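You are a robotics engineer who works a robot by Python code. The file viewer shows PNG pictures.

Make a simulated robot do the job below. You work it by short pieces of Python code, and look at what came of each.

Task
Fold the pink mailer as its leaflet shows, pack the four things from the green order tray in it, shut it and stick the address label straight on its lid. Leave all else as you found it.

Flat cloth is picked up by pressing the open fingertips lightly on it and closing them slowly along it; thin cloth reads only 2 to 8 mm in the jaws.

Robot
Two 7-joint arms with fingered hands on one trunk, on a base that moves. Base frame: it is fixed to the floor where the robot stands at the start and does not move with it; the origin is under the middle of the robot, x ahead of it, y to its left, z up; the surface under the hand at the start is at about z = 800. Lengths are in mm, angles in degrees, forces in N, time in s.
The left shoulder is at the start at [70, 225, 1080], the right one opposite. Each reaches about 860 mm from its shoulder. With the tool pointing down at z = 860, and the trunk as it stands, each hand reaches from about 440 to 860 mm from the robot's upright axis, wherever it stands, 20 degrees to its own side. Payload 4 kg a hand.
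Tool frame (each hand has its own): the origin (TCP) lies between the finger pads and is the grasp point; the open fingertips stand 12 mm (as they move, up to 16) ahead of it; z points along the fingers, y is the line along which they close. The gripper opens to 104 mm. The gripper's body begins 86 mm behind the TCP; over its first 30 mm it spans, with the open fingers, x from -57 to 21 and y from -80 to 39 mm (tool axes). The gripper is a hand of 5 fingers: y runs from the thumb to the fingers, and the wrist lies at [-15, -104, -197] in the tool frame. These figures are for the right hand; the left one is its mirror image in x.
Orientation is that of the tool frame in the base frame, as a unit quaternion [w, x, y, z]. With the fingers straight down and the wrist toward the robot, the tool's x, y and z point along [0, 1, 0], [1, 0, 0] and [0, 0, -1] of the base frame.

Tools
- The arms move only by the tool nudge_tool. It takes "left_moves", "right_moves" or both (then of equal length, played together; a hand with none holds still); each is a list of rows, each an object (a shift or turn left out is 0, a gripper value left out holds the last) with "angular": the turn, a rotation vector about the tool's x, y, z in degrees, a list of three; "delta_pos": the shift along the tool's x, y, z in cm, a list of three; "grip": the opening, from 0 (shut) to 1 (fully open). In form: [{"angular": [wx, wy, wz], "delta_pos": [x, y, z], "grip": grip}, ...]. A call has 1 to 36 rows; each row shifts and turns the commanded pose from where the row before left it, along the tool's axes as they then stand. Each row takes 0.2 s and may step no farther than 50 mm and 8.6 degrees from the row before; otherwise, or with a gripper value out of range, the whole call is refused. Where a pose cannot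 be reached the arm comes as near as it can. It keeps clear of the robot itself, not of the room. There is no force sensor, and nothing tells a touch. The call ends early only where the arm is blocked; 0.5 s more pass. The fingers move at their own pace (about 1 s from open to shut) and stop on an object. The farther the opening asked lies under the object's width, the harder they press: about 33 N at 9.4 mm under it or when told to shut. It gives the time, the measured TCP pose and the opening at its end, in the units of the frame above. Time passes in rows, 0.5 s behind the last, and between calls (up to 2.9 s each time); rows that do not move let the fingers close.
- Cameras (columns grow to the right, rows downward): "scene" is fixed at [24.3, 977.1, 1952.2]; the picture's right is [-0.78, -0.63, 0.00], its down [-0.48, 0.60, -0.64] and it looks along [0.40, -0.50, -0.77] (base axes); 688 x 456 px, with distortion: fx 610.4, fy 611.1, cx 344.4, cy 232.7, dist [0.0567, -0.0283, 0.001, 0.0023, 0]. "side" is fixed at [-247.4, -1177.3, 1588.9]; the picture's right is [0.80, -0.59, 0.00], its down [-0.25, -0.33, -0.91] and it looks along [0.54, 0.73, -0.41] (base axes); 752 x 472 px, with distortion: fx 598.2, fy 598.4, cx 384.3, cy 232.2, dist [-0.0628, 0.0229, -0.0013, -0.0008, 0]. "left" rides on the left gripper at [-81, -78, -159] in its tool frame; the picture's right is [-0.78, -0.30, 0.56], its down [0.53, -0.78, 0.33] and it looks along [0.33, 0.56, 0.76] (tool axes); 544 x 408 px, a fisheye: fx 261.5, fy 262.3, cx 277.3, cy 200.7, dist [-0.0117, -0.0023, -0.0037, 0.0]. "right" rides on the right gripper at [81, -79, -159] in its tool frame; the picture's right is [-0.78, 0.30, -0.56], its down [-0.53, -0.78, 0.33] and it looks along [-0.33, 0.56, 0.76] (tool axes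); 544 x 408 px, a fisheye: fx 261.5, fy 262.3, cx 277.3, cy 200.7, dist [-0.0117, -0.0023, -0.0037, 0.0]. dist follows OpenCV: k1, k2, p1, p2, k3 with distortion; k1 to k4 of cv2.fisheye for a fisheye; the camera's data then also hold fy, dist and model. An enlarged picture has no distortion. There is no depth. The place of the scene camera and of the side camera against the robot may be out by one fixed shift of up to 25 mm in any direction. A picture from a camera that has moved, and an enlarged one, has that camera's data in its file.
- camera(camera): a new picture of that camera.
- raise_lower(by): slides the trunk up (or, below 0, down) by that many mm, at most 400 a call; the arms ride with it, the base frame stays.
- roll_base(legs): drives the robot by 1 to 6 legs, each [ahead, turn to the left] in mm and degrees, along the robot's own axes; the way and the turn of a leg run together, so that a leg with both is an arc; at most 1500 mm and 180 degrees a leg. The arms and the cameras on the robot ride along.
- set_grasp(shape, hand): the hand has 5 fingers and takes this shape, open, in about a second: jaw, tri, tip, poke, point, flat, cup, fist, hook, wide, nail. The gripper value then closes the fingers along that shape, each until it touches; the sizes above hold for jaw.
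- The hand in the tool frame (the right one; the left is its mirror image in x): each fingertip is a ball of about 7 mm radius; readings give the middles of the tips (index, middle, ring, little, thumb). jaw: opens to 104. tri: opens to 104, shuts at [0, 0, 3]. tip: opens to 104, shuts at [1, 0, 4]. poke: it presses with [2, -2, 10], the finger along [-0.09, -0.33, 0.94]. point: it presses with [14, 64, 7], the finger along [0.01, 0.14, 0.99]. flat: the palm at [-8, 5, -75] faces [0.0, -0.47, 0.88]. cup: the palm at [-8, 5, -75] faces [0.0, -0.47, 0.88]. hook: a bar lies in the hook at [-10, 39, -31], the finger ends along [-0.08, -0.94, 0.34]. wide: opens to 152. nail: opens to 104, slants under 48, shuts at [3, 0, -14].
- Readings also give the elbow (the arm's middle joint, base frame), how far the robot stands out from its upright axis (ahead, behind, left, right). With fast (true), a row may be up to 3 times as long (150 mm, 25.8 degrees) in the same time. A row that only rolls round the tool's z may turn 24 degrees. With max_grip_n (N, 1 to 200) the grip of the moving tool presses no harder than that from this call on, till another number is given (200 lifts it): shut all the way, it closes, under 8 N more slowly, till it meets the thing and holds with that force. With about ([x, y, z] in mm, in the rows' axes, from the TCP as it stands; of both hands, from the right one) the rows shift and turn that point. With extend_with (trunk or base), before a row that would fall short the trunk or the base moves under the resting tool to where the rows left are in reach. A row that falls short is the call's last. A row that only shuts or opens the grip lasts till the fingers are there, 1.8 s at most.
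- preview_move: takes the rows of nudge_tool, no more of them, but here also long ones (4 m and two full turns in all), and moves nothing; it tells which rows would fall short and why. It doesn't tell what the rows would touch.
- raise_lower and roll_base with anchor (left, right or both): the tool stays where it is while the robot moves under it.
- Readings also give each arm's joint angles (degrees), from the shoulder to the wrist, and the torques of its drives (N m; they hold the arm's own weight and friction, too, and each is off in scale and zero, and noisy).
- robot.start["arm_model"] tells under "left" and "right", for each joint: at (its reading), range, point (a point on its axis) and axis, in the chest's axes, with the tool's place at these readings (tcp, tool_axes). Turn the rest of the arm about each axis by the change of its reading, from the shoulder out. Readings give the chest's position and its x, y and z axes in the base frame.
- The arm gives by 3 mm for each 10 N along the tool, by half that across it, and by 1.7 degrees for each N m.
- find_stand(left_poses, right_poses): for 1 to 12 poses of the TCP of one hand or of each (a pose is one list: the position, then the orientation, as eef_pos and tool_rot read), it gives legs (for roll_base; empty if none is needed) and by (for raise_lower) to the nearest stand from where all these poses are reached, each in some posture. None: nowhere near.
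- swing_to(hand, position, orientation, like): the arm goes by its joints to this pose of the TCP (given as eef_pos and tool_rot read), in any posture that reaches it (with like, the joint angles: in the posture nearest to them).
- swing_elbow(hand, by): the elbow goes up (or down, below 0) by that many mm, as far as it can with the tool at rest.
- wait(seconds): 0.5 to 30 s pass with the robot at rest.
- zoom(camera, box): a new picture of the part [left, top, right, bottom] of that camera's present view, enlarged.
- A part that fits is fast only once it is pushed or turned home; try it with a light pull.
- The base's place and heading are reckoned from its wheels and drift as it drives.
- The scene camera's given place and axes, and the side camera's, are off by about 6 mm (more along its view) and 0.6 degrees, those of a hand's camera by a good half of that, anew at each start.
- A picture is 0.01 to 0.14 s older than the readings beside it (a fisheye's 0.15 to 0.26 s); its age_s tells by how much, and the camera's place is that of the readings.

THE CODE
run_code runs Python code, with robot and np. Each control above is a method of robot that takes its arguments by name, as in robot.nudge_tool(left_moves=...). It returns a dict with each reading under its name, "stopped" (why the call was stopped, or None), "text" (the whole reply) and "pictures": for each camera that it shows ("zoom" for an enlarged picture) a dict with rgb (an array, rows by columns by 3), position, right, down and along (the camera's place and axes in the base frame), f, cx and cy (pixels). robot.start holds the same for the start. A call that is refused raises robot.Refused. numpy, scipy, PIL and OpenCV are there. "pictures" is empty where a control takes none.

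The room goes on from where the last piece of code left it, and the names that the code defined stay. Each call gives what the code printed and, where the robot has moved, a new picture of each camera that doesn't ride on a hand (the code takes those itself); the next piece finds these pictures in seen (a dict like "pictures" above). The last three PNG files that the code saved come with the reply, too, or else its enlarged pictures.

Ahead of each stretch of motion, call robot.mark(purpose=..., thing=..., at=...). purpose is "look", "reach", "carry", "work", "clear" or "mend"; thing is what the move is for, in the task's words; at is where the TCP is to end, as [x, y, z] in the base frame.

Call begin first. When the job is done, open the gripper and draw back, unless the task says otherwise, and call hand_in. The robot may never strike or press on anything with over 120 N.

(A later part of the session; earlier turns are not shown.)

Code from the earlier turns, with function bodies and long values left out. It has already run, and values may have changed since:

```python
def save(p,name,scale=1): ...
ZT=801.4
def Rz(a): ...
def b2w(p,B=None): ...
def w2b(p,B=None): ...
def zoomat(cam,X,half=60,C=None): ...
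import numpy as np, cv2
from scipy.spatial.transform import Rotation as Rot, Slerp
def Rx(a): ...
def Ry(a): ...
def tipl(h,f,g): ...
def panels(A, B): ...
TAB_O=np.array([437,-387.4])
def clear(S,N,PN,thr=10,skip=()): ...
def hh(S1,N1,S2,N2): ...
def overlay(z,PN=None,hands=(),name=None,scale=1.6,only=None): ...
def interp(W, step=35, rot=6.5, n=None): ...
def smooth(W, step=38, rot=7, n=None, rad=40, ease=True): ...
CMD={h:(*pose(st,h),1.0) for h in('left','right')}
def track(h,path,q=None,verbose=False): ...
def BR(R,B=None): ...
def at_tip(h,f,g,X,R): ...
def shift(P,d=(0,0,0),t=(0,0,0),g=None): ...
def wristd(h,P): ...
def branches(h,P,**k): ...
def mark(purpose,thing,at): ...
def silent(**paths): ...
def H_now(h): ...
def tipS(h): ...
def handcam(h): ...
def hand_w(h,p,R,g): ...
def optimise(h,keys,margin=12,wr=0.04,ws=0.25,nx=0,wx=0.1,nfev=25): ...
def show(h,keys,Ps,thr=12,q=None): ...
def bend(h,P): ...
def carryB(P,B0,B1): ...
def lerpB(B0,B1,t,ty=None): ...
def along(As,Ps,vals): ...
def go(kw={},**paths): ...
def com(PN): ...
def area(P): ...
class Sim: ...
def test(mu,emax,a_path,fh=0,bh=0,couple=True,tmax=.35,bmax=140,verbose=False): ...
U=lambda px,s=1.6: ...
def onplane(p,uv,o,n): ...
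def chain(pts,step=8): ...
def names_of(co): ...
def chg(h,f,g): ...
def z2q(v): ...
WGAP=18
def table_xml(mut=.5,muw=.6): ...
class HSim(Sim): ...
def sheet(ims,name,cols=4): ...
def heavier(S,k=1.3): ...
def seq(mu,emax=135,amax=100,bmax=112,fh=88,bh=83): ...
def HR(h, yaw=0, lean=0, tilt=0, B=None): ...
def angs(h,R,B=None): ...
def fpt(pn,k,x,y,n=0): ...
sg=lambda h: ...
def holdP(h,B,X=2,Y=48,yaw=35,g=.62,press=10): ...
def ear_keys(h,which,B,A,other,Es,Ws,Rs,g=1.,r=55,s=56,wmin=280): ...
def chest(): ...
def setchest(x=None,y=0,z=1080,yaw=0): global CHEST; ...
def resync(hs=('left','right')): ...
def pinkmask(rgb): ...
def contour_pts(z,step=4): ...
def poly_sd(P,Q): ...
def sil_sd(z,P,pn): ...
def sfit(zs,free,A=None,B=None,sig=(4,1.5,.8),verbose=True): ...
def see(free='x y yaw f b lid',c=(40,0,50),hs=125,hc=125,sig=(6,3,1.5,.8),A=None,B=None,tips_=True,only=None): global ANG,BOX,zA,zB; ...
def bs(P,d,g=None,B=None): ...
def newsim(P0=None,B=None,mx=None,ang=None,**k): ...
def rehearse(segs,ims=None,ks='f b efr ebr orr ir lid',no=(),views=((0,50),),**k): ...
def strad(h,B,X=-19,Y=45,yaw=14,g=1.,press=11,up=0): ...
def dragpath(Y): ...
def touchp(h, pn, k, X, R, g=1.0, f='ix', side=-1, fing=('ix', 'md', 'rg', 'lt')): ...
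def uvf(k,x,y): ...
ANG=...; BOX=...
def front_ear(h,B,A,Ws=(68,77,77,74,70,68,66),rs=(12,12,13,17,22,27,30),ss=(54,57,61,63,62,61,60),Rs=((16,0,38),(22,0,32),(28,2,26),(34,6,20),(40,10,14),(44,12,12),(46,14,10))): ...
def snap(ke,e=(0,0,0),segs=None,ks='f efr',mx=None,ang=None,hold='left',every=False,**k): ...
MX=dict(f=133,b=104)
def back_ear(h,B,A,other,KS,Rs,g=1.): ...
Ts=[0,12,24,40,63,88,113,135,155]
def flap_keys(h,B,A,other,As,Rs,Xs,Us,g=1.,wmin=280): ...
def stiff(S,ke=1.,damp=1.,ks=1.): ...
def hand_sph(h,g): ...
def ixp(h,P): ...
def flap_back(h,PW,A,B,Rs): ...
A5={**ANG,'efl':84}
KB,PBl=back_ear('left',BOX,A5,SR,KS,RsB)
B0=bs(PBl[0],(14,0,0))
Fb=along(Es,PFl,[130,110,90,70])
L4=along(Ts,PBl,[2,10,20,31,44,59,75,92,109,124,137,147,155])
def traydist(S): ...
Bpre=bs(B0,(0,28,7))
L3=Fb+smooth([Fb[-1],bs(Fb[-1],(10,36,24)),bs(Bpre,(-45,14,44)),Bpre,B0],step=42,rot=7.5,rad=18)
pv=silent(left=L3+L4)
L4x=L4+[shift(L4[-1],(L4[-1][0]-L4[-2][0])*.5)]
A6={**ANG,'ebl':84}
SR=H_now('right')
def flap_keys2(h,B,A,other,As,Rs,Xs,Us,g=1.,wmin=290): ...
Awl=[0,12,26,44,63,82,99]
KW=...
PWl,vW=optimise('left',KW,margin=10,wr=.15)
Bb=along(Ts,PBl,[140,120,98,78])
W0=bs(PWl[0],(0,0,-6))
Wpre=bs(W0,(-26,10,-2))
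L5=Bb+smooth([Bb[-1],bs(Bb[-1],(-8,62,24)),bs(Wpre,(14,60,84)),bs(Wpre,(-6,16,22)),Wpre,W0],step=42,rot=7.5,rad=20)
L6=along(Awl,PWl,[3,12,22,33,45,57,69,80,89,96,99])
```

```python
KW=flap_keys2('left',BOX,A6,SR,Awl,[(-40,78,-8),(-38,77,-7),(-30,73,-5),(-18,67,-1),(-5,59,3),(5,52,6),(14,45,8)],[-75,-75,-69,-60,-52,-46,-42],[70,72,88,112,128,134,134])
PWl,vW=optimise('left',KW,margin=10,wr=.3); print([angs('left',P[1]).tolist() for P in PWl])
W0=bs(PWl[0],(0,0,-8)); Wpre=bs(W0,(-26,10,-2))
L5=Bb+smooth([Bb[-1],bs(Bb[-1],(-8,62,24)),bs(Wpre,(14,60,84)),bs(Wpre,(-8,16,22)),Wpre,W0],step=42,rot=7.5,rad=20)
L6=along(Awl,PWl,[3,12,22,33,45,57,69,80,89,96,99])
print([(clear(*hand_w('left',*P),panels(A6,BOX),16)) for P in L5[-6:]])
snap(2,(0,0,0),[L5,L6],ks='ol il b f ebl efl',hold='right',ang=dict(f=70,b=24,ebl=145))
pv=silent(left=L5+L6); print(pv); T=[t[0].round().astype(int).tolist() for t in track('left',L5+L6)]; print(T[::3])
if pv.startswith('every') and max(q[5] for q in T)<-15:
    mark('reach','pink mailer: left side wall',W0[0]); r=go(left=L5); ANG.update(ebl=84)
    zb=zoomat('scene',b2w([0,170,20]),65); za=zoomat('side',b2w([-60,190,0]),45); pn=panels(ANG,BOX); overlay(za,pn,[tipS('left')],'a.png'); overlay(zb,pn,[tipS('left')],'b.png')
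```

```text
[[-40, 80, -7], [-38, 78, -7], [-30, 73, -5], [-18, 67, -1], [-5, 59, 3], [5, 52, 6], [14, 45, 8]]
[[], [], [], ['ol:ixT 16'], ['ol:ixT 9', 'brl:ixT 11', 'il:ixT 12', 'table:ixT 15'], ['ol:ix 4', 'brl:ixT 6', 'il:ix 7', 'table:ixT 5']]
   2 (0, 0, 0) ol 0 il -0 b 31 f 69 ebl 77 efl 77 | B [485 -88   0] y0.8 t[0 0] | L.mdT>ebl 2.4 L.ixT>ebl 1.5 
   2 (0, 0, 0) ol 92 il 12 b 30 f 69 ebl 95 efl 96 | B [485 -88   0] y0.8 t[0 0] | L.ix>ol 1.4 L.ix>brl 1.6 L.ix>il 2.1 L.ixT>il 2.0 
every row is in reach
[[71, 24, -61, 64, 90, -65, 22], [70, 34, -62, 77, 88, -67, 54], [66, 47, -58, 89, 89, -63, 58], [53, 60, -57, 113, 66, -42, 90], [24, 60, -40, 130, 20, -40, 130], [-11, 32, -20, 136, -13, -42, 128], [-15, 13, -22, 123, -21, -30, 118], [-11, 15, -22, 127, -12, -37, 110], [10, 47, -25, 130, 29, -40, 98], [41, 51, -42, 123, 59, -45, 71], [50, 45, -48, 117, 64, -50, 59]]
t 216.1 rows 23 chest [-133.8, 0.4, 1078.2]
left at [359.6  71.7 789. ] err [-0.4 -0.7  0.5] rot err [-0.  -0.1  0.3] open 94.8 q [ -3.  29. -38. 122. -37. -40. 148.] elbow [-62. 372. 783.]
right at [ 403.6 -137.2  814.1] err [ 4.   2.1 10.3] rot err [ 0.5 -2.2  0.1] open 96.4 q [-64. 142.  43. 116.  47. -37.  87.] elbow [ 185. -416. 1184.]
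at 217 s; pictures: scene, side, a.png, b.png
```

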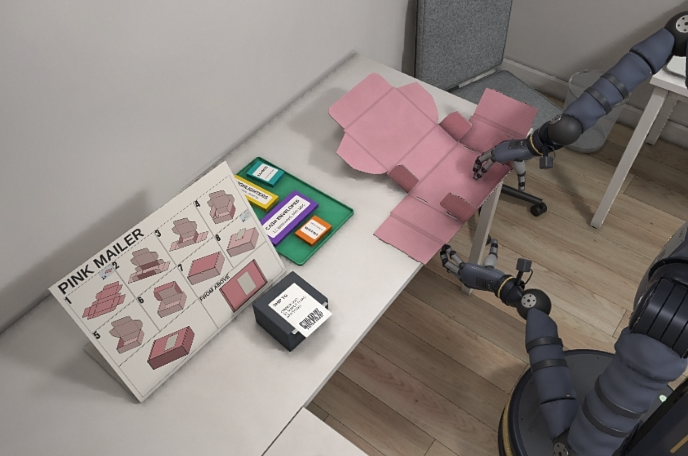

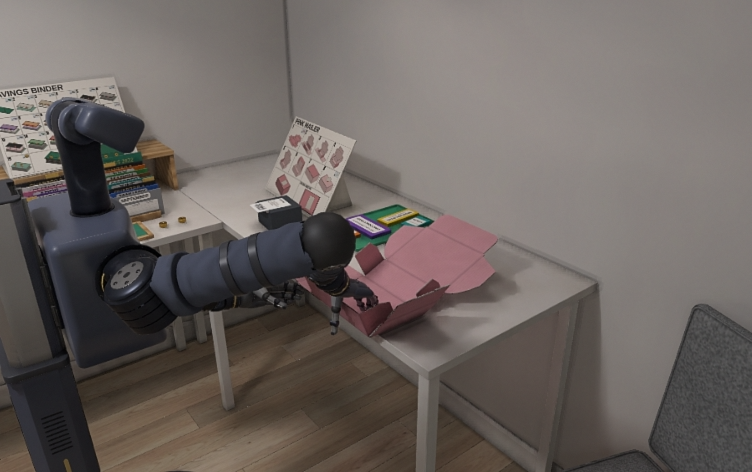

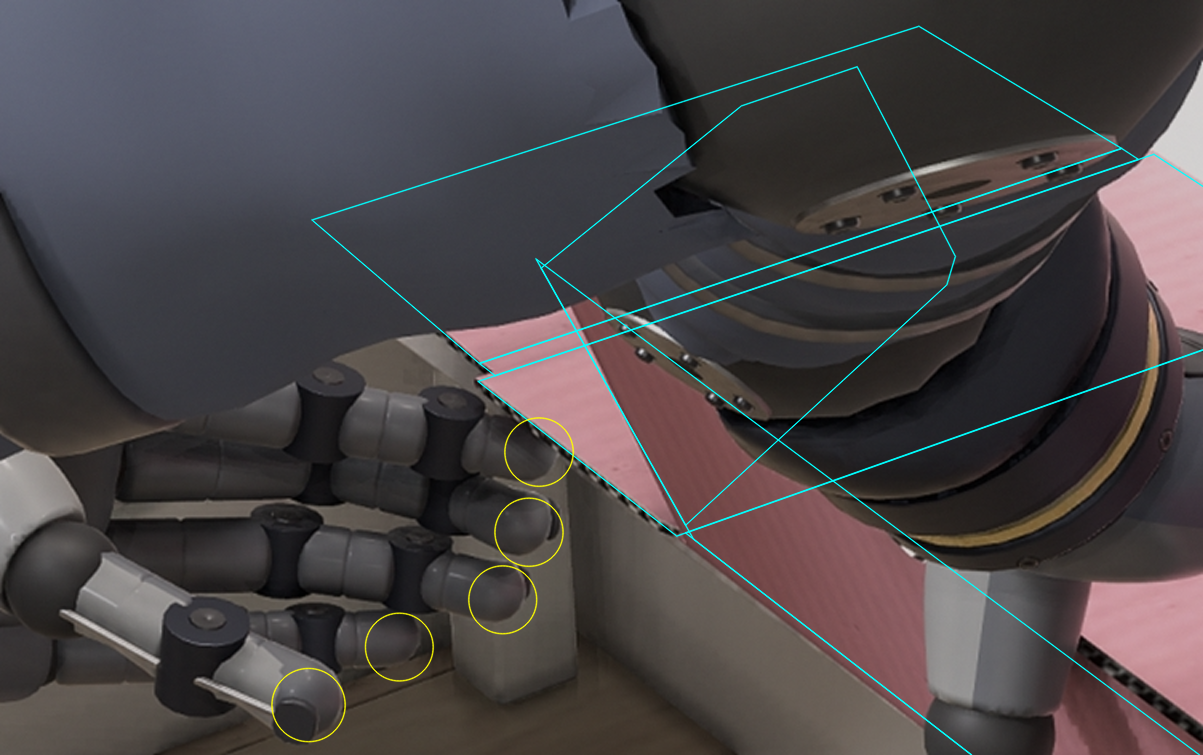

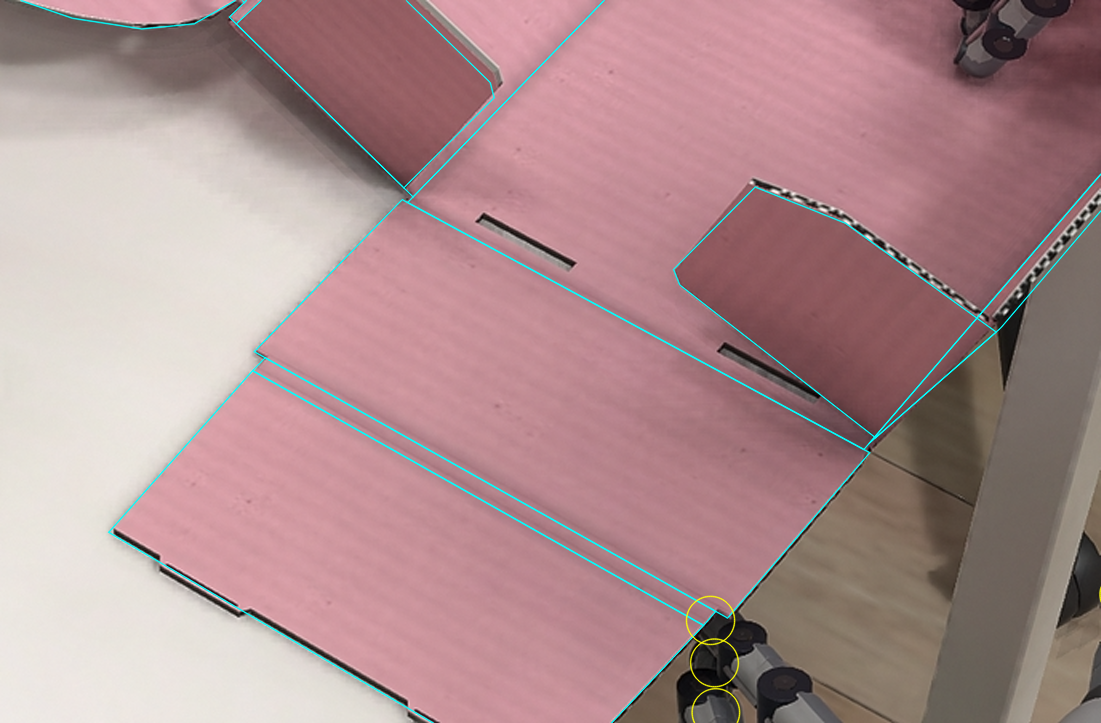

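```python
mark('work','pink mailer: raise the left side wall',L6[-1][0]); r=go(left=L6)
see('x y yaw b lid ol il',A={'ol':93,'il':12,'efl':98,'ebl':96,'b':27},sig=(8,4,1.5,1),hs=115,hc=100,c=(20,30,60))
```

```text
t 221.4 rows 14 chest [-134.1, 0.7, 1078.4]
left at [386.4  36.7 928.1] err [-0.7  0.4  1.9] rot err [ 0.2 -0.3  0.2] open 93.8 q [ 70.  53. -73. 117.  65. -36.  69.] elbow [ 139.  473. 1011.]
right at [ 404.4 -136.9  811.7] err [4.8 2.4 7.9] rot err [ 0.5 -2.2  0.1] open 96.8 q [-64. 142.  43. 116.  47. -37.  87.] elbow [ 185. -416. 1184.]
{'x': 484.9, 'y': -87.9, 'yaw': 0.8, 'b': 24.4, 'lid': -1.4, 'ol': 93.2, 'il': 17.5} inl 0.37 outside 63
at 223 s; pictures: scene, side, a.png, b.png
```

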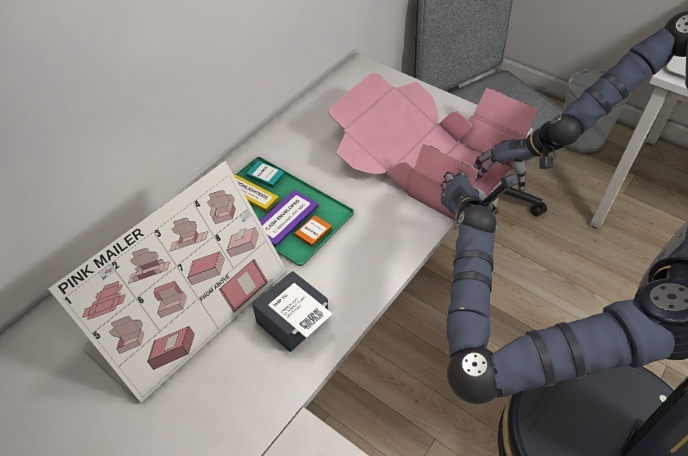

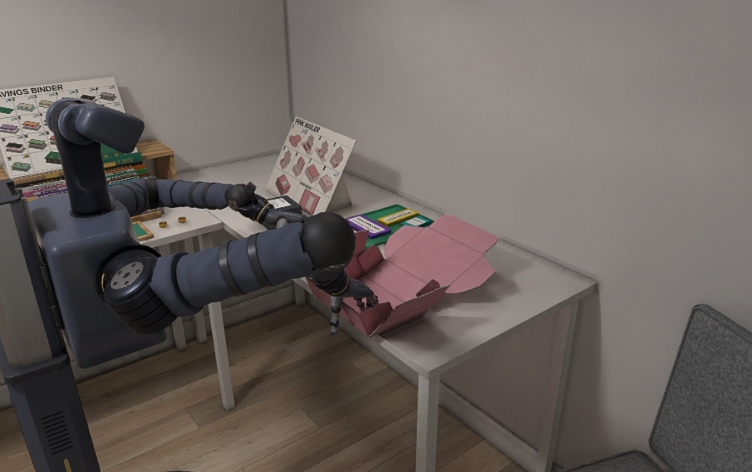

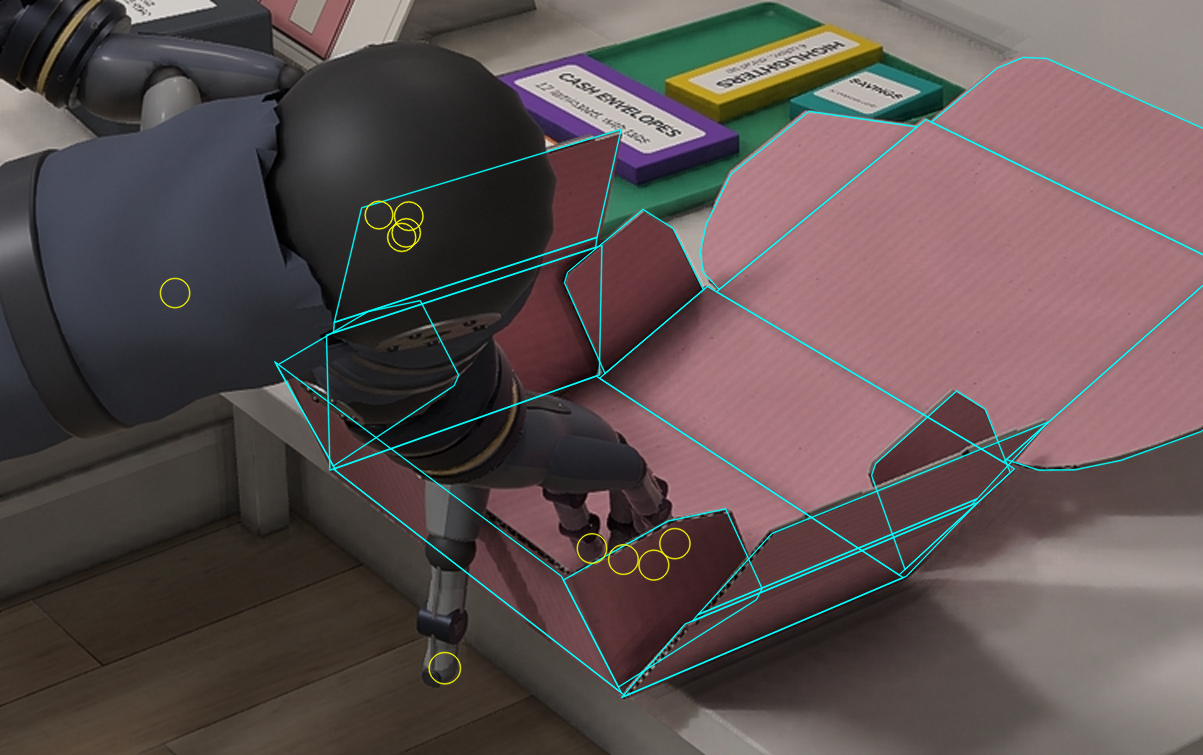

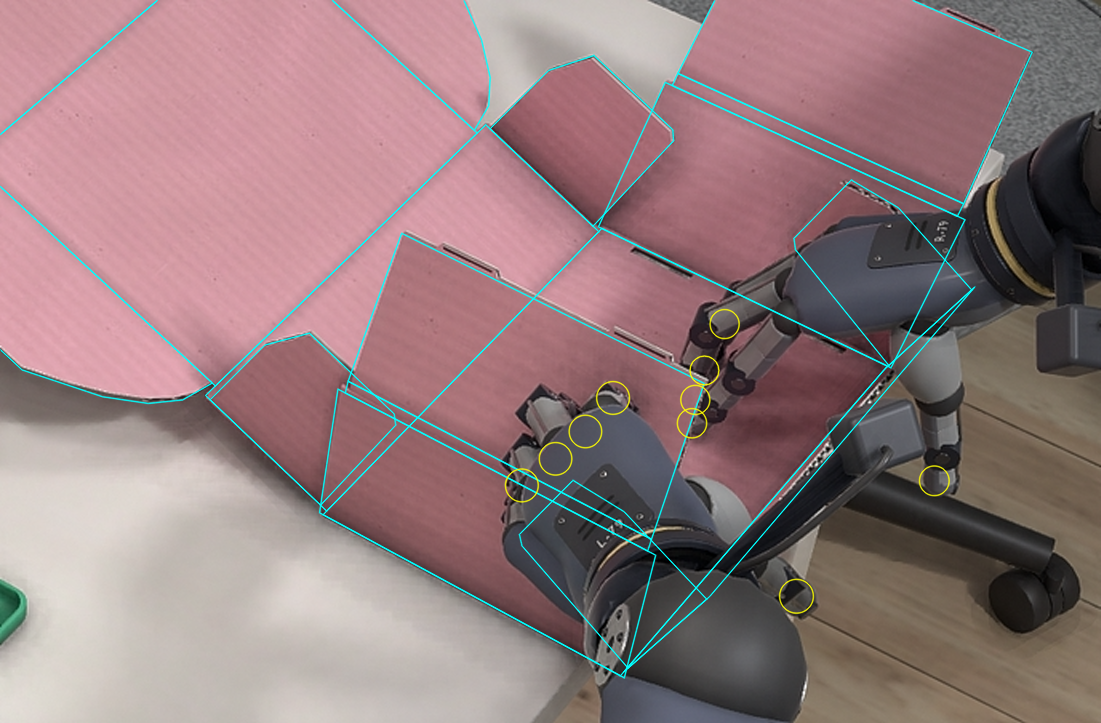

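```python
def crease(s,up=True):
    if up: s.mx=np.maximum(s.mx,np.degrees(s.d.qpos[s.qa]))
    ty=s.My/s.k0; rest=np.clip(np.minimum(s.mx-ty,s.rr*s.mx),0,None); k=np.where(s.mx>ty,s.My/np.maximum(s.mx-rest,1e-6),s.k0)
    s.m.qpos_spring[s.qa]=np.radians(rest); s.m.jnt_stiffness[s.jid]=k*180/np.pi
Sim.crease=crease; Sim.rr=.48
def stiff(S,ke=2.,ks=1.):
    for i,j in enumerate(S.J):
        k=ke if j[0]=='e' else (1 if j in('f','b') else ks); S.My[i]*=k; S.k0[i]*=k
        dof=S.m.jnt_dofadr[S.jid[i]]; S.m.dof_frictionloss[dof]=.11*S.My[i]; S.m.dof_solimp[dof]=[.999,.9999,.001,.5,2]; S.m.dof_solref[dof]=[.004,1]
    return S
MX=dict(f=141,b=112,efr=146,ebr=155,efl=158,ebl=158,orr=102,ol=100,br=9,ir=9,bl=9,il=9)
ANG.update(efl=98,ebl=96,f=68); A7={**ANG,'ol':52,'il':0,'efl':84,'ebl':84}
print('com',w2b(com(panels(A7,BOX))[0]).round())
def pinch_f(h,B,a,Y=24,r=54,g=0.,phi=22):
    t=np.radians(a); ph=np.radians(phi); y=np.array([np.sin(t),0,np.cos(t)]); z=np.array([np.cos(t),0,-np.sin(t)])*np.cos(ph)+np.array([0,-sg(h),0])*np.sin(ph)
    R=BR(np.c_[np.cross(y,z),y,z],B); X=fpt(panels({**ANG,'f':a},B),'f',-81-r,sg(h)*Y); return (X-R@[0,0,3.5],R,g)
def pinch_ear(h,B,b,lean,g=0.,r=46,s=52,e=86):
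    pn=panels({**ANG,'b':b,'eb'+h[0]:e},B); R=HR(h,90,lean,0,B); X=fpt(pn,'eb'+h[0],81+r,sg(h)*(122.5+s)); return (X-R@[0,0,3.5],R,g)
for b,ln in((24.5,-12),(48,-30),(72,-46)):
    P=pinch_ear('left',BOX,b,ln); pn=panels({**A7,'b':b},BOX); Q=pinch_f('right',BOX,76)
    print(b,w2b(P[0]).round(),int(wristd('left',P)),[clear(*hand_w('left',P[0],P[1],g),pn,16) for g in(0,.3)],hh(*hand_w('left',*P),*hand_w('right',*Q)),branches('left',P)[:60])
print(clear(*hand_w('right',*Q),panels({**A7,'f':76},BOX),25),branches('right',Q))
Qs=[CMD['right'],shift(CMD['right'],(0,0,40)),shift(Q,g=.6),Q]
for d in((0,0,0),(50,-90,0),(100,-90,0),(130,-90,0)):
    print(d,silent(right=interp(Qs+[shift(pinch_f('right',BOX,86),d)])))
```

```text
com [81.  0. 49.]
24.5 [101. 126.  71.] 625 [['ebl:thT -3'], ['ebl:thT 13']] 182(ix-ix) neg m31 q[ 86   8 -79  33 110 -68 -75] el[ 265  252 1060] ; 
48 [ 71. 126.  73.] 538 [['ebl:thT -3'], ['ebl:thT 13', 'ol:thT 15', 'brl:th 14', 'il:th 14']] 146(ix-ix) neg m49 q[ 91  26 -97  73 103 -39 -58] el[ 241  353 1083] ; 
72 [ 43. 126.  64.] 470 [['ebl:thT -3'], ['ebl:thT 13', 'ol:th 7', 'brl:th 7', 'il:th 7']] 120(ix-ix) neg m57 q[ 80  34 -88  93  62 -33 -35] el[ 216  395 1033] ; 
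['f:ixT -1'] neg m59 q[ 75  57 -88 127  28 -55  92] el[ 127 -489 1027] ; pos m14 q[  39   46  -45  127 -150   68 -113] el[  95 -454  902]
(0, 0, 0) every row is in reach
(50, -90, 0) every row is in reach
(100, -90, 0) every row is in reach
(130, -90, 0) every row is in reach
at 226 s; pictures: scene, side
```

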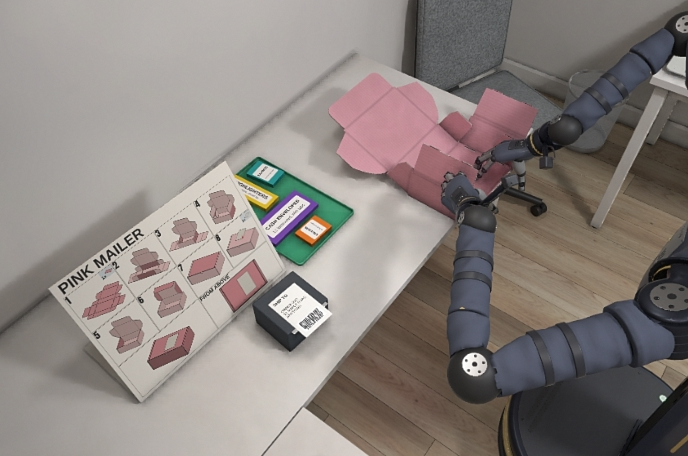

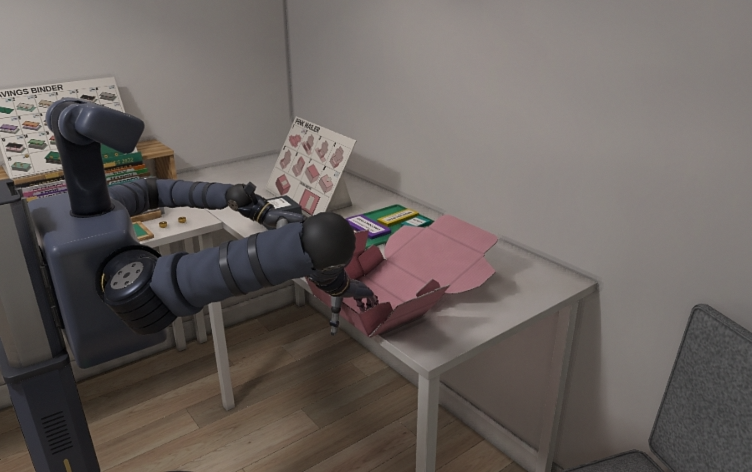

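```python
Bs=[24.5,46,68]; Ln=[-22,-41,-60]
PE=[pinch_ear('left',BOX,b,l,r=47,s=50) for b,l in zip(Bs,Ln)]
Q=pinch_f('right',BOX,72)
for b,P in zip(Bs,PE):
    pn=panels({**A7,'b':b,'f':76},BOX); print(b,w2b(P[0]).round(),int(wristd('left',P)),[clear(*hand_w('left',P[0],P[1],g),pn,18) for g in(0,.3)],hh(*hand_w('left',*P),*hand_w('right',*Q)),branches('left',P)[:60])
L7=flap_back('left',PWl,A7,BOX,[(16,44,6),(19,44,4),(22,44,1),(25,44,-2),(28,42,-4)])
L7=[bs(P,(dx,0,0)) for P,dx in zip(L7,(6,16,28,40,50))]
E0=shift(PE[0],g=.36); Ea=shift(E0,t=(0,0,-62))
Lu=at_tip('left','ix',1.,b2w([-6,250,166]),HR('left',40,26,-4))
L8=smooth([L7[-1],shift(Lu,g=.9),bs(shift(Ea,g=.45),(-22,40,40)),Ea,E0],step=40,rot=7.5,rad=26)
pn=panels(A7,BOX); print(len(L8),[(int(wristd('left',P)),clear(*hand_w('left',*P),pn,18)) for P in L8])
print(silent(left=L7+L8)); print([t[0].round().astype(int).tolist() for t in track('left',L7+L8)][::3])
```

```text
24.5 [102. 126.  70.] 593 [['ebl:thT -3'], ['ebl:thT 13', 'ol:th 17']] 177(ix-ix) neg m40 q[ 90  17 -95  52 117 -50 -72] el[ 258  302 1078] ; 
46 [ 75. 126.  73.] 512 [['ebl:thT -3', 'il:cam 6'], ['ebl:thT 13', 'ol:th 13', 'brl:th 13', 'il:cam 6']] 144(ix-ix) neg m53 q[ 85  30 -90  81  81 -34 -49] el[ 231  372 1053] ; 
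68 [ 49. 126.  66.] 451 [['efl:palm 9', 'ebl:thT -3', 'ol:th 16', 'brl:th 17', 'il:wrist 1'], ['efl:palm 9', 'ebl:thT 13', 'ol:th 6', 'brl:th 6', 'il:wrist 1']] 119(ix-ix) neg m59 q[ 74  36 -86  98  32 -29 -22] el[ 204  404 1002] ; 
17 [(481, ['il:ixT 2']), (493, ['il:ixT 12']), (504, []), (511, []), (515, []), (519, []), (523, []), (527, []), (531, []), (535, []), (539, []), (544, []), (551, []), (565, []), (579, ['ebl:thT 16']), (589, ['ebl:thT 15']), (593, ['ebl:thT 16', 'ol:th 16', 'brl:th 17', 'il:th 17'])]
every row is in reach
[[73, 55, -74, 115, 79, -36, 57], [71, 58, -68, 97, 113, -53, 19], [76, 53, -64, 87, 111, -70, 8], [82, 46, -64, 80, 105, -77, -8], [84, 38, -64, 77, 100, -75, -25], [85, 31, -65, 73, 96, -72, -43], [83, 21, -67, 64, 92, -67, -59], [78, 15, -67, 52, 91, -62, -68]]
at 228 s; pictures: scene, side
```

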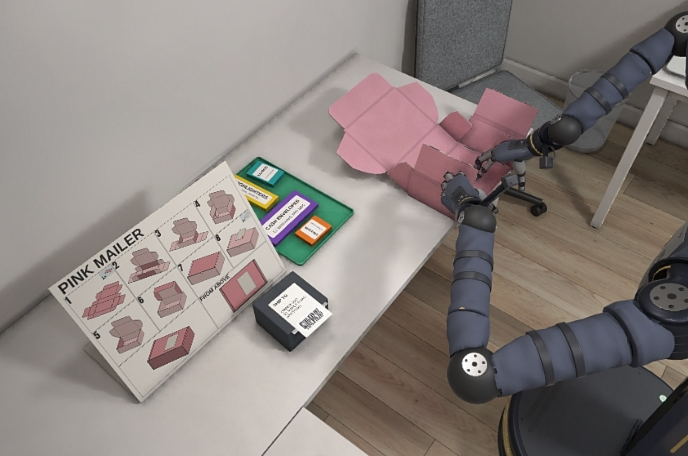

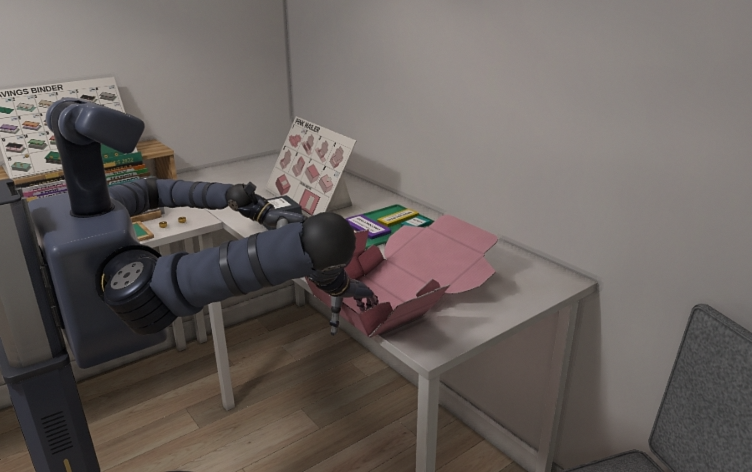

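```python
def pinch_ear(h,B,b,lean,g=0.,r=46,s=52,e=86,th=14):
    pn=panels({**ANG,'b':b,'eb'+h[0]:e},B); R=HR(h,90,lean,0,B)@Rx(th); X=fpt(pn,'eb'+h[0],81+r,sg(h)*(122.5+s)); return (X-R@[0,0,3.5],R,g)
Bs=[24.5,39,53,68]; Ln=[-24,-36,-47,-58]
PE=[pinch_ear('left',BOX,b,l,r=47,s=50) for b,l in zip(Bs,Ln)]
for b,P in zip(Bs,PE):
    pn=panels({**A7,'b':b,'f':76},BOX); print(b,w2b(P[0]).round(),int(wristd('left',P)),[clear(*hand_w('left',P[0],P[1],g),pn,22) for g in(0,.3)],hh(*hand_w('left',*P),*hand_w('right',*Q)),branches('left',P)[:60])
E0=shift(PE[0],g=.36); Ea=shift(E0,t=(0,0,-58))
L8=smooth([L7[-1],shift(Lu,g=.9),bs(shift(Ea,g=.45),(-22,40,44)),Ea,E0],step=42,rot=8,rad=26)
pn=panels(A7,BOX); print(len(L8),[(clear(*hand_w('left',*P),pn,18)) for P in L8],silent(left=L7+L8))
L9=[shift(E0,g=0.)]*4
L10=along(Bs,PE,[27,33,41,50,58,64,68])
R0=CMD['right']; Ru=bs(R0,(-4,4,36))
R10=smooth([R0,Ru,shift(Q,g=.55)],n=5,rad=15)+[shift(Q,g=.3),shift(Q,g=0.),Q,Q,Q]
def wallbox(y,gap): return dict(c=np.r_[(np.r_[TAB_O,0]+Rz(2.1)@[620+WGAP-82.3-gap,0,0])[:2]+np.array([-np.sin(np.radians(2.1)),np.cos(np.radians(2.1))])*(y+387.4-20),ZT],yaw=2.1)
B1=wallbox(-180,100); B2=wallbox(-180,6); print(B1,B2)
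def full(ke=2,ks=1,el=(0,0,0),er=(0,0,0),ims=None,**k):
    S=stiff(newsim(P0=dict(left=shift(E0,t=(0,0,-58)),right=shift(R0,(0,0,11))),ang=dict(f=70,b=40),mx=MX,err=dict(left=el,right=er),**k),ke,ks)
    S.d.qpos[S.qa[S.J.index('b')]]=np.radians(25); ks_='f b efl ebl ol efr ebr orr lid'
    def st(nm,**p):
        S.run(**p); print(nm,S.line(ks_,no=('R.thT>f','R.ixT>f','R.mdT>f','R.rgT>f','L.thT>ebl','L.ixT>ebl','L.mdT>ebl','L.rgT>ebl')))
        if ims is not None: ims.append(S.draw(-50,35,sc=.9))
    st('hold',left=interp([Ea,E0],n=3),right=[R0]*3); S.gmax['left']=12; st('pinch',left=L9); st('lift',left=L10); st('front',right=R10)
    Q2=pinch_f('right',BOX,78); ts=np.linspace(0,1,18)[1:]; ts=ts*ts*(3-2*ts)
    st('slide',left=[carryB(PE[-1],BOX,lerpB(BOX,B1,t)) for t in ts],right=[carryB(Q2,BOX,lerpB(BOX,B1,t)) for t in ts])
    return S,st
ims=[]; S,st=full(ims=ims); sheet(ims,'a.png',3)
```

```text
24.5 [102. 125.  69.] 589 [['ebl:thT -3'], ['ebl:thT 11', 'ol:thT 22']] 165(ix-ix) neg m36 q[ 86  13 -83  54  86 -60 -54] el[ 262  278 1061] ; 
39 [ 84. 125.  73.] 533 [['ebl:thT -3'], ['ebl:thT 11', 'ol:thT 18', 'brl:thT 19', 'il:thT 20']] 142(ix-ix) neg m44 q[ 83  21 -82  75  67 -54 -40] el[ 249  325 1042] ; 
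53 [ 67. 125.  71.] 487 [['ebl:thT -3'], ['ebl:thT 11', 'ol:thT 17', 'brl:thT 18', 'il:th 19']] 123(ix-ix) neg m49 q[ 87  26 -95  88  51 -45 -19] el[ 240  354 1063] ; 
68 [ 49. 125.  66.] 449 [['efl:th 13', 'ebl:thT -3'], ['efl:th 15', 'ebl:thT 11', 'ol:th 13', 'brl:th 13', 'il:th 15']] 107(ix-ix) neg m53 q[ 78  30 -89  98  26 -48 -10] el[ 227  371 1017] ; 
17 [['il:ixT 2'], ['il:ixT 12'], [], [], [], [], [], [], [], [], [], [], [], [], ['ebl:thT 12'], ['ebl:thT 10'], ['ebl:thT 14']] every row is in reach
{'c': array([ 885.53, -183.43,  801.4 ]), 'yaw': 2.1} {'c': array([ 979.46, -179.98,  801.4 ]), 'yaw': 2.1}
hold f 70 b 20 efl 76 ebl 67 ol 48 efr 70 ebr 74 orr 49 lid -2 | B [485 -88   0] y0.7 t[0 0] | R.mdT>base 17.3
pinch f 70 b 17 efl 76 ebl 63 ol 48 efr 70 ebr 74 orr 49 lid -3 | B [485 -88   0] y0.7 t[0 0] | R.mdT>base 16.3
lift f 70 b 51 efl 76 ebl 73 ol 48 efr 70 ebr 74 orr 49 lid -3 | B [485 -89   0] y0.6 t[0 0] | R.mdT>base 16.3
front f 63 b 36 efl 76 ebl 75 ol 47 efr 70 ebr 74 orr 48 lid -3 | B [498 -96   0] y-4.5 t[0 0] | R.mdT>base 8.6
slide f 90 b 66 efl 87 ebl 66 ol 45 efr 87 ebr 74 orr 45 lid 5 | B [ 875 -187    0] y-1.8 t[0 0] | L.th>ebl 0.4 R.ltT>f 0.2
at 231 s; pictures: scene, side, a.png
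```

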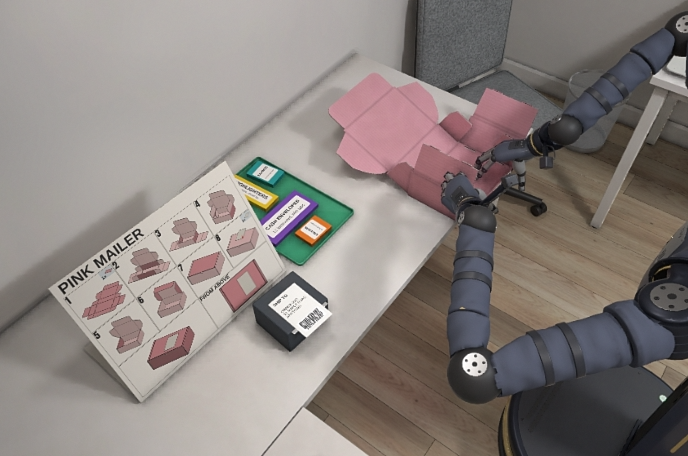

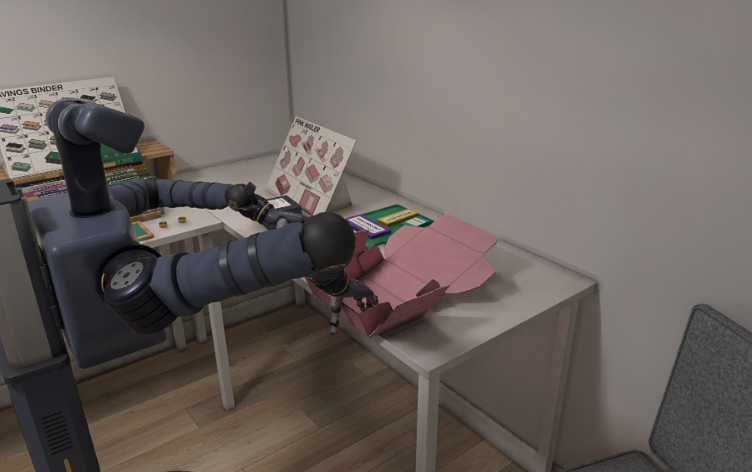

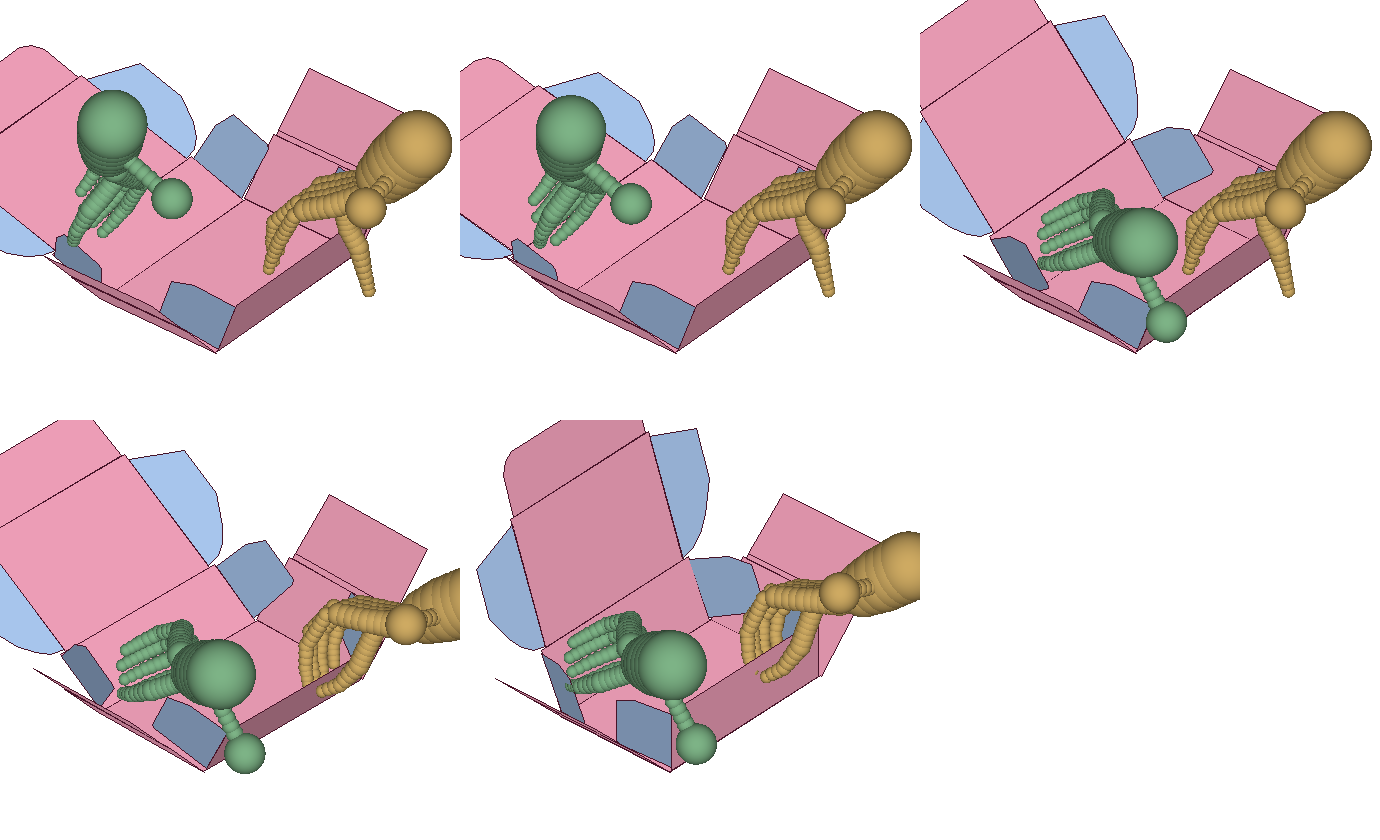

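```python
MX=dict(f=141,b=112,efr=160,ebr=172,efl=174,ebl=174,orr=109,ol=107,br=9,ir=9,bl=9,il=9)
def full(ke=2,ks=1,el=(0,0,0),er=(0,0,0),ims=None,**k):
    S=stiff(newsim(P0=dict(left=shift(E0,t=(0,0,-58)),right=shift(R0,(0,0,11))),ang=dict(f=70,b=40),mx=MX,err=dict(left=el,right=er),**k),ke,ks)
    S.d.qpos[S.qa[S.J.index('b')]]=np.radians(25); ks_='f b efl ebl ol efr ebr orr lid'
    def st(nm,**p):
        S.run(**p); print(nm,S.line(ks_,no=('R.thT>f','R.ixT>f','R.mdT>f','R.rgT>f','L.thT>ebl','L.ixT>ebl','L.mdT>ebl','L.rgT>ebl')))
        if ims is not None: ims.append(S.draw(-50,35,sc=.9))
    st('hold',left=interp([Ea,E0],n=3),right=[R0]*3); S.gmax['left']=12; st('pinch',left=L9); st('lift',left=L10); st('front',right=R10)
    Q2=pinch_f('right',BOX,74); ts=np.linspace(0,1,18)[1:]; ts=ts*ts*(3-2*ts)
    st('slide',left=[carryB(PE[-1],BOX,lerpB(BOX,B1,t)) for t in ts],right=[carryB(Q2,BOX,lerpB(BOX,B1,t)) for t in ts])
    return S,st
ims=[]; S,st=full(ims=ims); sheet(ims,'a.png',3)
```

```text
hold f 70 b 27 efl 84 ebl 84 ol 51 efr 77 ebr 83 orr 52 lid -2 | B [485 -88   0] y0.8 t[0 0] | R.mdT>base 17.3
pinch f 70 b 27 efl 84 ebl 86 ol 51 efr 77 ebr 83 orr 52 lid -2 | B [485 -88   0] y0.8 t[0 0] | R.mdT>base 16.3
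lift f 70 b 69 efl 84 ebl 86 ol 51 efr 77 ebr 83 orr 52 lid -3 | B [485 -88   0] y0.9 t[0 0] | R.mdT>base 16.3
front f 66 b 69 efl 84 ebl 89 ol 51 efr 77 ebr 83 orr 52 lid -2 | B [490 -87   0] y3.7 t[0 0] | R.mdT>base 8.3 R.ltT>f 2.8
slide f 87 b 57 efl 89 ebl 85 ol 47 efr 86 ebr 83 orr 48 lid 15 | B [ 872 -185    0] y3.5 t[0 0] | R.ltT>f 5.9
at 231 s; pictures: a.png
```

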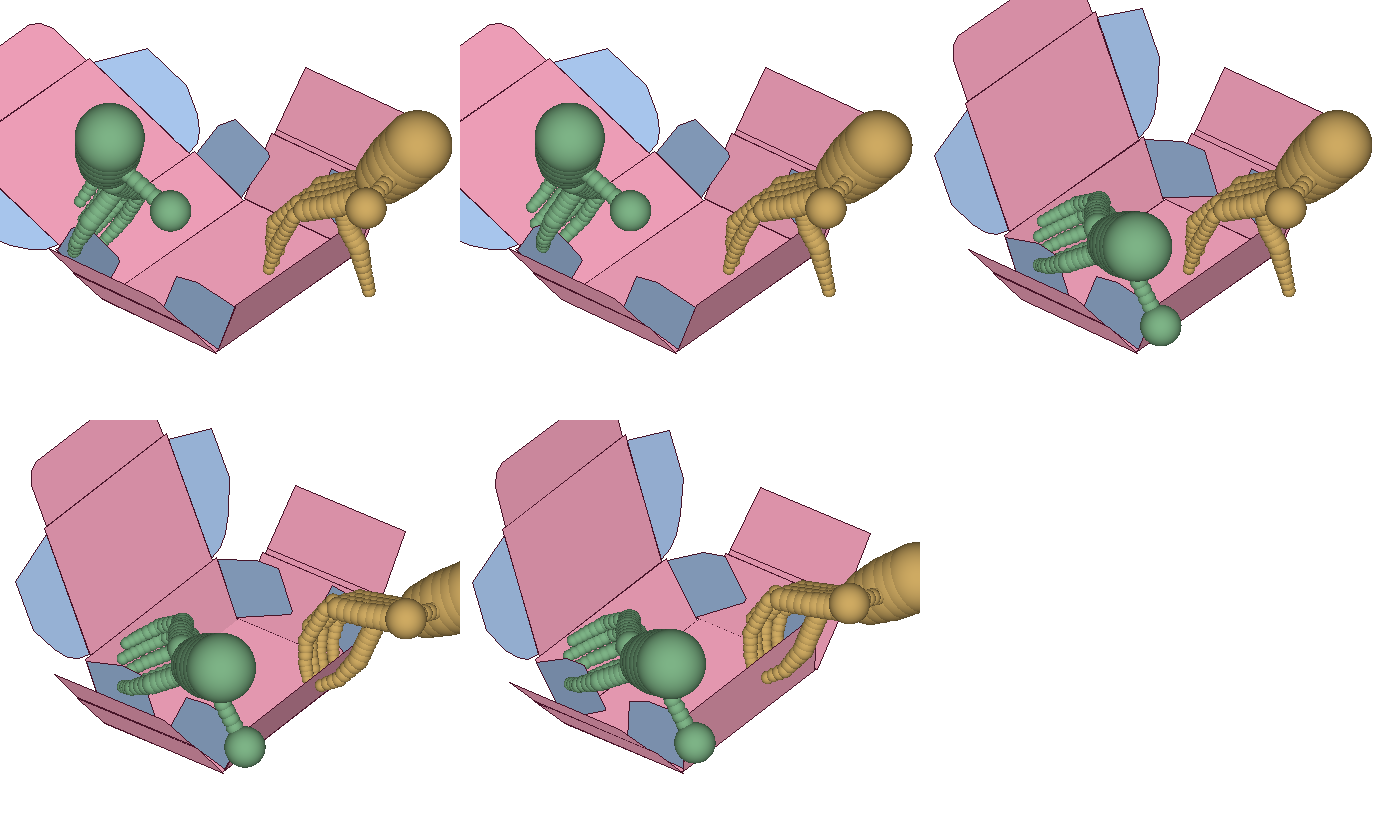

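```python
def roll_keys(h,B,X=-18,yaw=82,lean=-14,fin=42):
    # (outer angle, fold of the inner panel, distance from the bridge, tilt, grip)
    KS=[(52,0,60,64,.55),(72,8,58,54,.55),(90,18,56,44,.55),(90,42,55,35,.55),(90,66,54,26,.55),(90,90,52,18,.55),(90,112,50,11,.50),(90,135,47,5,.37),(90,155,44,1,.22)]
    out=[]; ko='ol' if h=='left' else 'orr'; ki='i'+h[0]; pns=[]
    for a,rel,r,tl,g in KS:
        pn=panels({**ANG,'f':87,'b':85,'lid':3,'efl':89,'ebl':89,'efr':89,'ebr':89,'ol':50,'orr':50,'il':0,'ir':0,ko:a,ki:rel},B)
        R=HR(h,yaw,0,0,B)@Rot.from_rotvec([0,0,0]).as_matrix(); R=HR(h,yaw,lean,tl,B)
        P=touchp(h,pn,ki,fpt(pn,ki,X,sg(h)*(210.5+r),-8.6),R,g=g,f='md'); out.append(P); pns.append(pn)
    R=HR(h,yaw,lean,0,B); C=b2w([X-11,sg(h)*122.5,fin],B); out.append((C-R@[0,0,3.5],R,0.)); pns.append(panels({**ANG,'f':87,'b':85,ko:90,ki:180},B))
    return out,pns,KS
B1=wallbox(-180,122); B2=wallbox(-180,5)
PR,pns,KS=roll_keys('left',B2,yaw=88,lean=-10)
setchest(270,0,1080)
for P,pn,K in zip(PR,pns,KS+[0]):
    S_,N_=hand_w('left',*P); print(K,w2b(P[0]+P[1]@tipl('left','md',P[2]),B2).round(),w2b(P[0]+P[1]@tipl('left','th',P[2]),B2).round(),int(wristd('left',P)),clear(S_,N_,pn,9),traydist(S_),branches('left',P)[:58])
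setchest()
```

```text
(52, 0, 60, 64, 0.55) [-18. 222. 110.] [-30. 253.  45.] 605 ['il:ixT 0'] -1 neg m37 q[ 49  14 -22  46 127 -73 -97] el[596 298 885] ; p
(72, 8, 58, 54, 0.55) [-18. 172. 138.] [-31. 213.  79.] 584 ['il:ixT -0'] 68 neg m40 q[ 54  17 -34  56 124 -61 -86] el[609 309 908] ; p
(90, 18, 56, 44, 0.55) [-18. 118. 143.] [-31. 169.  93.] 579 ['il:ixT -0'] 114 neg m40 q[ 64  17 -51  58 123 -52 -78] el[633 307 950] ; p
(90, 42, 55, 35, 0.55) [-18.  95. 135.] [-31. 153.  93.] 581 ['il:ixT 0'] 145 neg m40 q[ 72  17 -64  57 123 -49 -72] el[648 302 988] ; p
(90, 66, 54, 26, 0.55) [-18.  77. 118.] [-31. 142.  86.] 587 ['ol:thT 8', 'brl:thT 8', 'il:ixT -0'] 169 neg m37 q[ 79  14 -76  55 124 -47 -67] el[ 660  286 1025] 
(90, 90, 52, 18, 0.55) [-18.  69.  96.] [-31. 137.  73.] 594 ['efl:thT 5', 'ol:thT 3', 'brl:thT 4', 'il:ixT -0'] 183 neg m34 q[ 86  11 -90  51 130 -46 -66] el[ 667  267 1059] 
(90, 112, 50, 11, 0.5) [-18.  70.  75.] [-31. 135.  62.] 601 ['efl:thT 3', 'ol:thT 1', 'il:ixT -0'] 192 neg m30 q[ 84   7 -85  48 116 -51 -60] el[ 668  246 1050] 
(90, 135, 47, 5, 0.37) [-18.  79.  56.] [-31. 132.  51.] 607 ['efl:thT -1', 'ol:thT -3', 'brl:th 9', 'il:ixT -0'] 197 neg m27 q[ 84   4 -82  45 108 -56 -57] el[ 669  229 1046] 
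(90, 155, 44, 1, 0.22) [-18.  92.  45.] [-30. 130.  44.] 610 ['efl:thT -3', 'ol:thT -5', 'brl:th 7', 'il:ixT -0'] 199 neg m26 q[ 87   3 -93  43 115 -55 -58] el[ 670  220 1064] 
0 [-18. 116.  43.] [-29. 130.  42.] 608 ['efl:ixT -8', 'ebl:ltT -8', 'ol:thT -4', 'brl:ltT 5', 'il:mdT -5'] 192 neg m27 q[ 85   4 -87  44 108 -58 -56] el[ 669  228 1053]
at 231 s; pictures: none, as the robot has not moved
```

```python
KSR=[(52,0,66,50,.55),(72,8,61,47,.55),(90,18,57,42,.55),(90,42,55,34,.55),(90,66,54,26,.55),(90,90,52,19,.52),(90,112,50,12,.47),(90,135,47,6,.38),(90,155,44,2,.25)]
def roll_keys(h,B,A,X=-14,yaw=88,lean=-14,fin=42,KS=None):
    KS=KS or KSR; out=[]; ko='ol' if h=='left' else 'orr'; ki='i'+h[0]; pns=[]
    for a,rel,r,tl,g in KS:
        pn=panels({**A,ko:a,ki:rel},B); R=HR(h,yaw,0,0,B)@Rx(0); R=HR(h,yaw,0,tl,B)@Ry(lean*sg(h)*-1*-1)
        P=touchp(h,pn,ki,fpt(pn,ki,X,sg(h)*(210.5+r),-8.6),R,g=g,f='md'); out.append(P); pns.append(pn)
    R=HR(h,yaw,0,0,B)@Ry(lean*sg(h)); C=b2w([X-11,sg(h)*122.5,fin],B); out.append((C-R@[0,0,3.5],R,0.)); pns.append(panels({**A,ko:90,ki:180},B))
    return out,pns
AW={**ANG,'f':87,'b':85,'lid':3,'efl':89,'ebl':89,'efr':87,'ebr':87,'ol':50,'orr':50,'il':0,'ir':0}
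PR,pns=roll_keys('left',B2,AW); print(angs('left',PR[-1][1],B2))
setchest(300,0,1080)
for P,pn,K in zip(PR,pns,KSR+[0]):
    S_,N_=hand_w('left',*P); print(K,w2b(P[0]+P[1]@tipl('left','md',P[2]),B2).round(),w2b(P[0]+P[1]@tipl('left','th',P[2]),B2).round(),int(wristd('left',P)),clear(S_,N_,pn,9),traydist(S_),branches('left',P)[:58])
setchest()
```

```text
[88 14  0]
(52, 0, 66, 50, 0.55) [-14. 227. 114.] [-26. 277.  61.] 644 ['il:md -0'] 48 unreachable
(72, 8, 61, 47, 0.55) [-14. 170. 141.] [-26. 222.  91.] 635 ['il:rgT -0'] 98 neg m27 q[ 73   9 -51  23 136 -88 -83] el[688 263 997] ; p
(90, 18, 57, 42, 0.55) [-14. 115. 143.] [-26. 171.  98.] 636 ['il:rgT 0'] 121 neg m27 q[ 76   4 -55  22 134 -83 -79] el[ 693  231 1013] 
(90, 42, 55, 34, 0.55) [-14.  93. 133.] [-26. 155.  96.] 638 ['il:mdT 0'] 145 neg m23 q[ 80   0 -64  18 134 -82 -77] el[ 697  208 1034] 
(90, 66, 54, 26, 0.55) [-14.  76. 115.] [-27. 142.  87.] 643 ['il:mdT 0'] 164 unreachable
(90, 90, 52, 19, 0.52) [-14.  69.  93.] [-27. 135.  75.] 649 ['efl:thT 3', 'ol:thT 1', 'brl:thT 2', 'il:mdT 0'] 175 unreachable
(90, 112, 50, 12, 0.47) [-14.  71.  73.] [-27. 133.  64.] 655 ['efl:thT 1', 'ol:thT -1', 'brl:thT 7', 'il:mdT 0'] 184 unreachable
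(90, 135, 47, 6, 0.38) [-14.  80.  55.] [-26. 134.  54.] 659 ['efl:thT 2', 'ol:thT -0', 'il:mdT 0'] 188 unreachable
(90, 155, 44, 2, 0.25) [-14.  93.  45.] [-26. 133.  48.] 662 ['efl:thT 1', 'ol:thT -1', 'il:mdT 0'] 190 unreachable
0 [-14. 116.  39.] [-25. 130.  42.] 661 ['efl:thT -2', 'ebl:rgT 1', 'ol:thT -4', 'il:mdT -5'] 185 unreachable
at 231 s; pictures: none, as the robot has not moved
```

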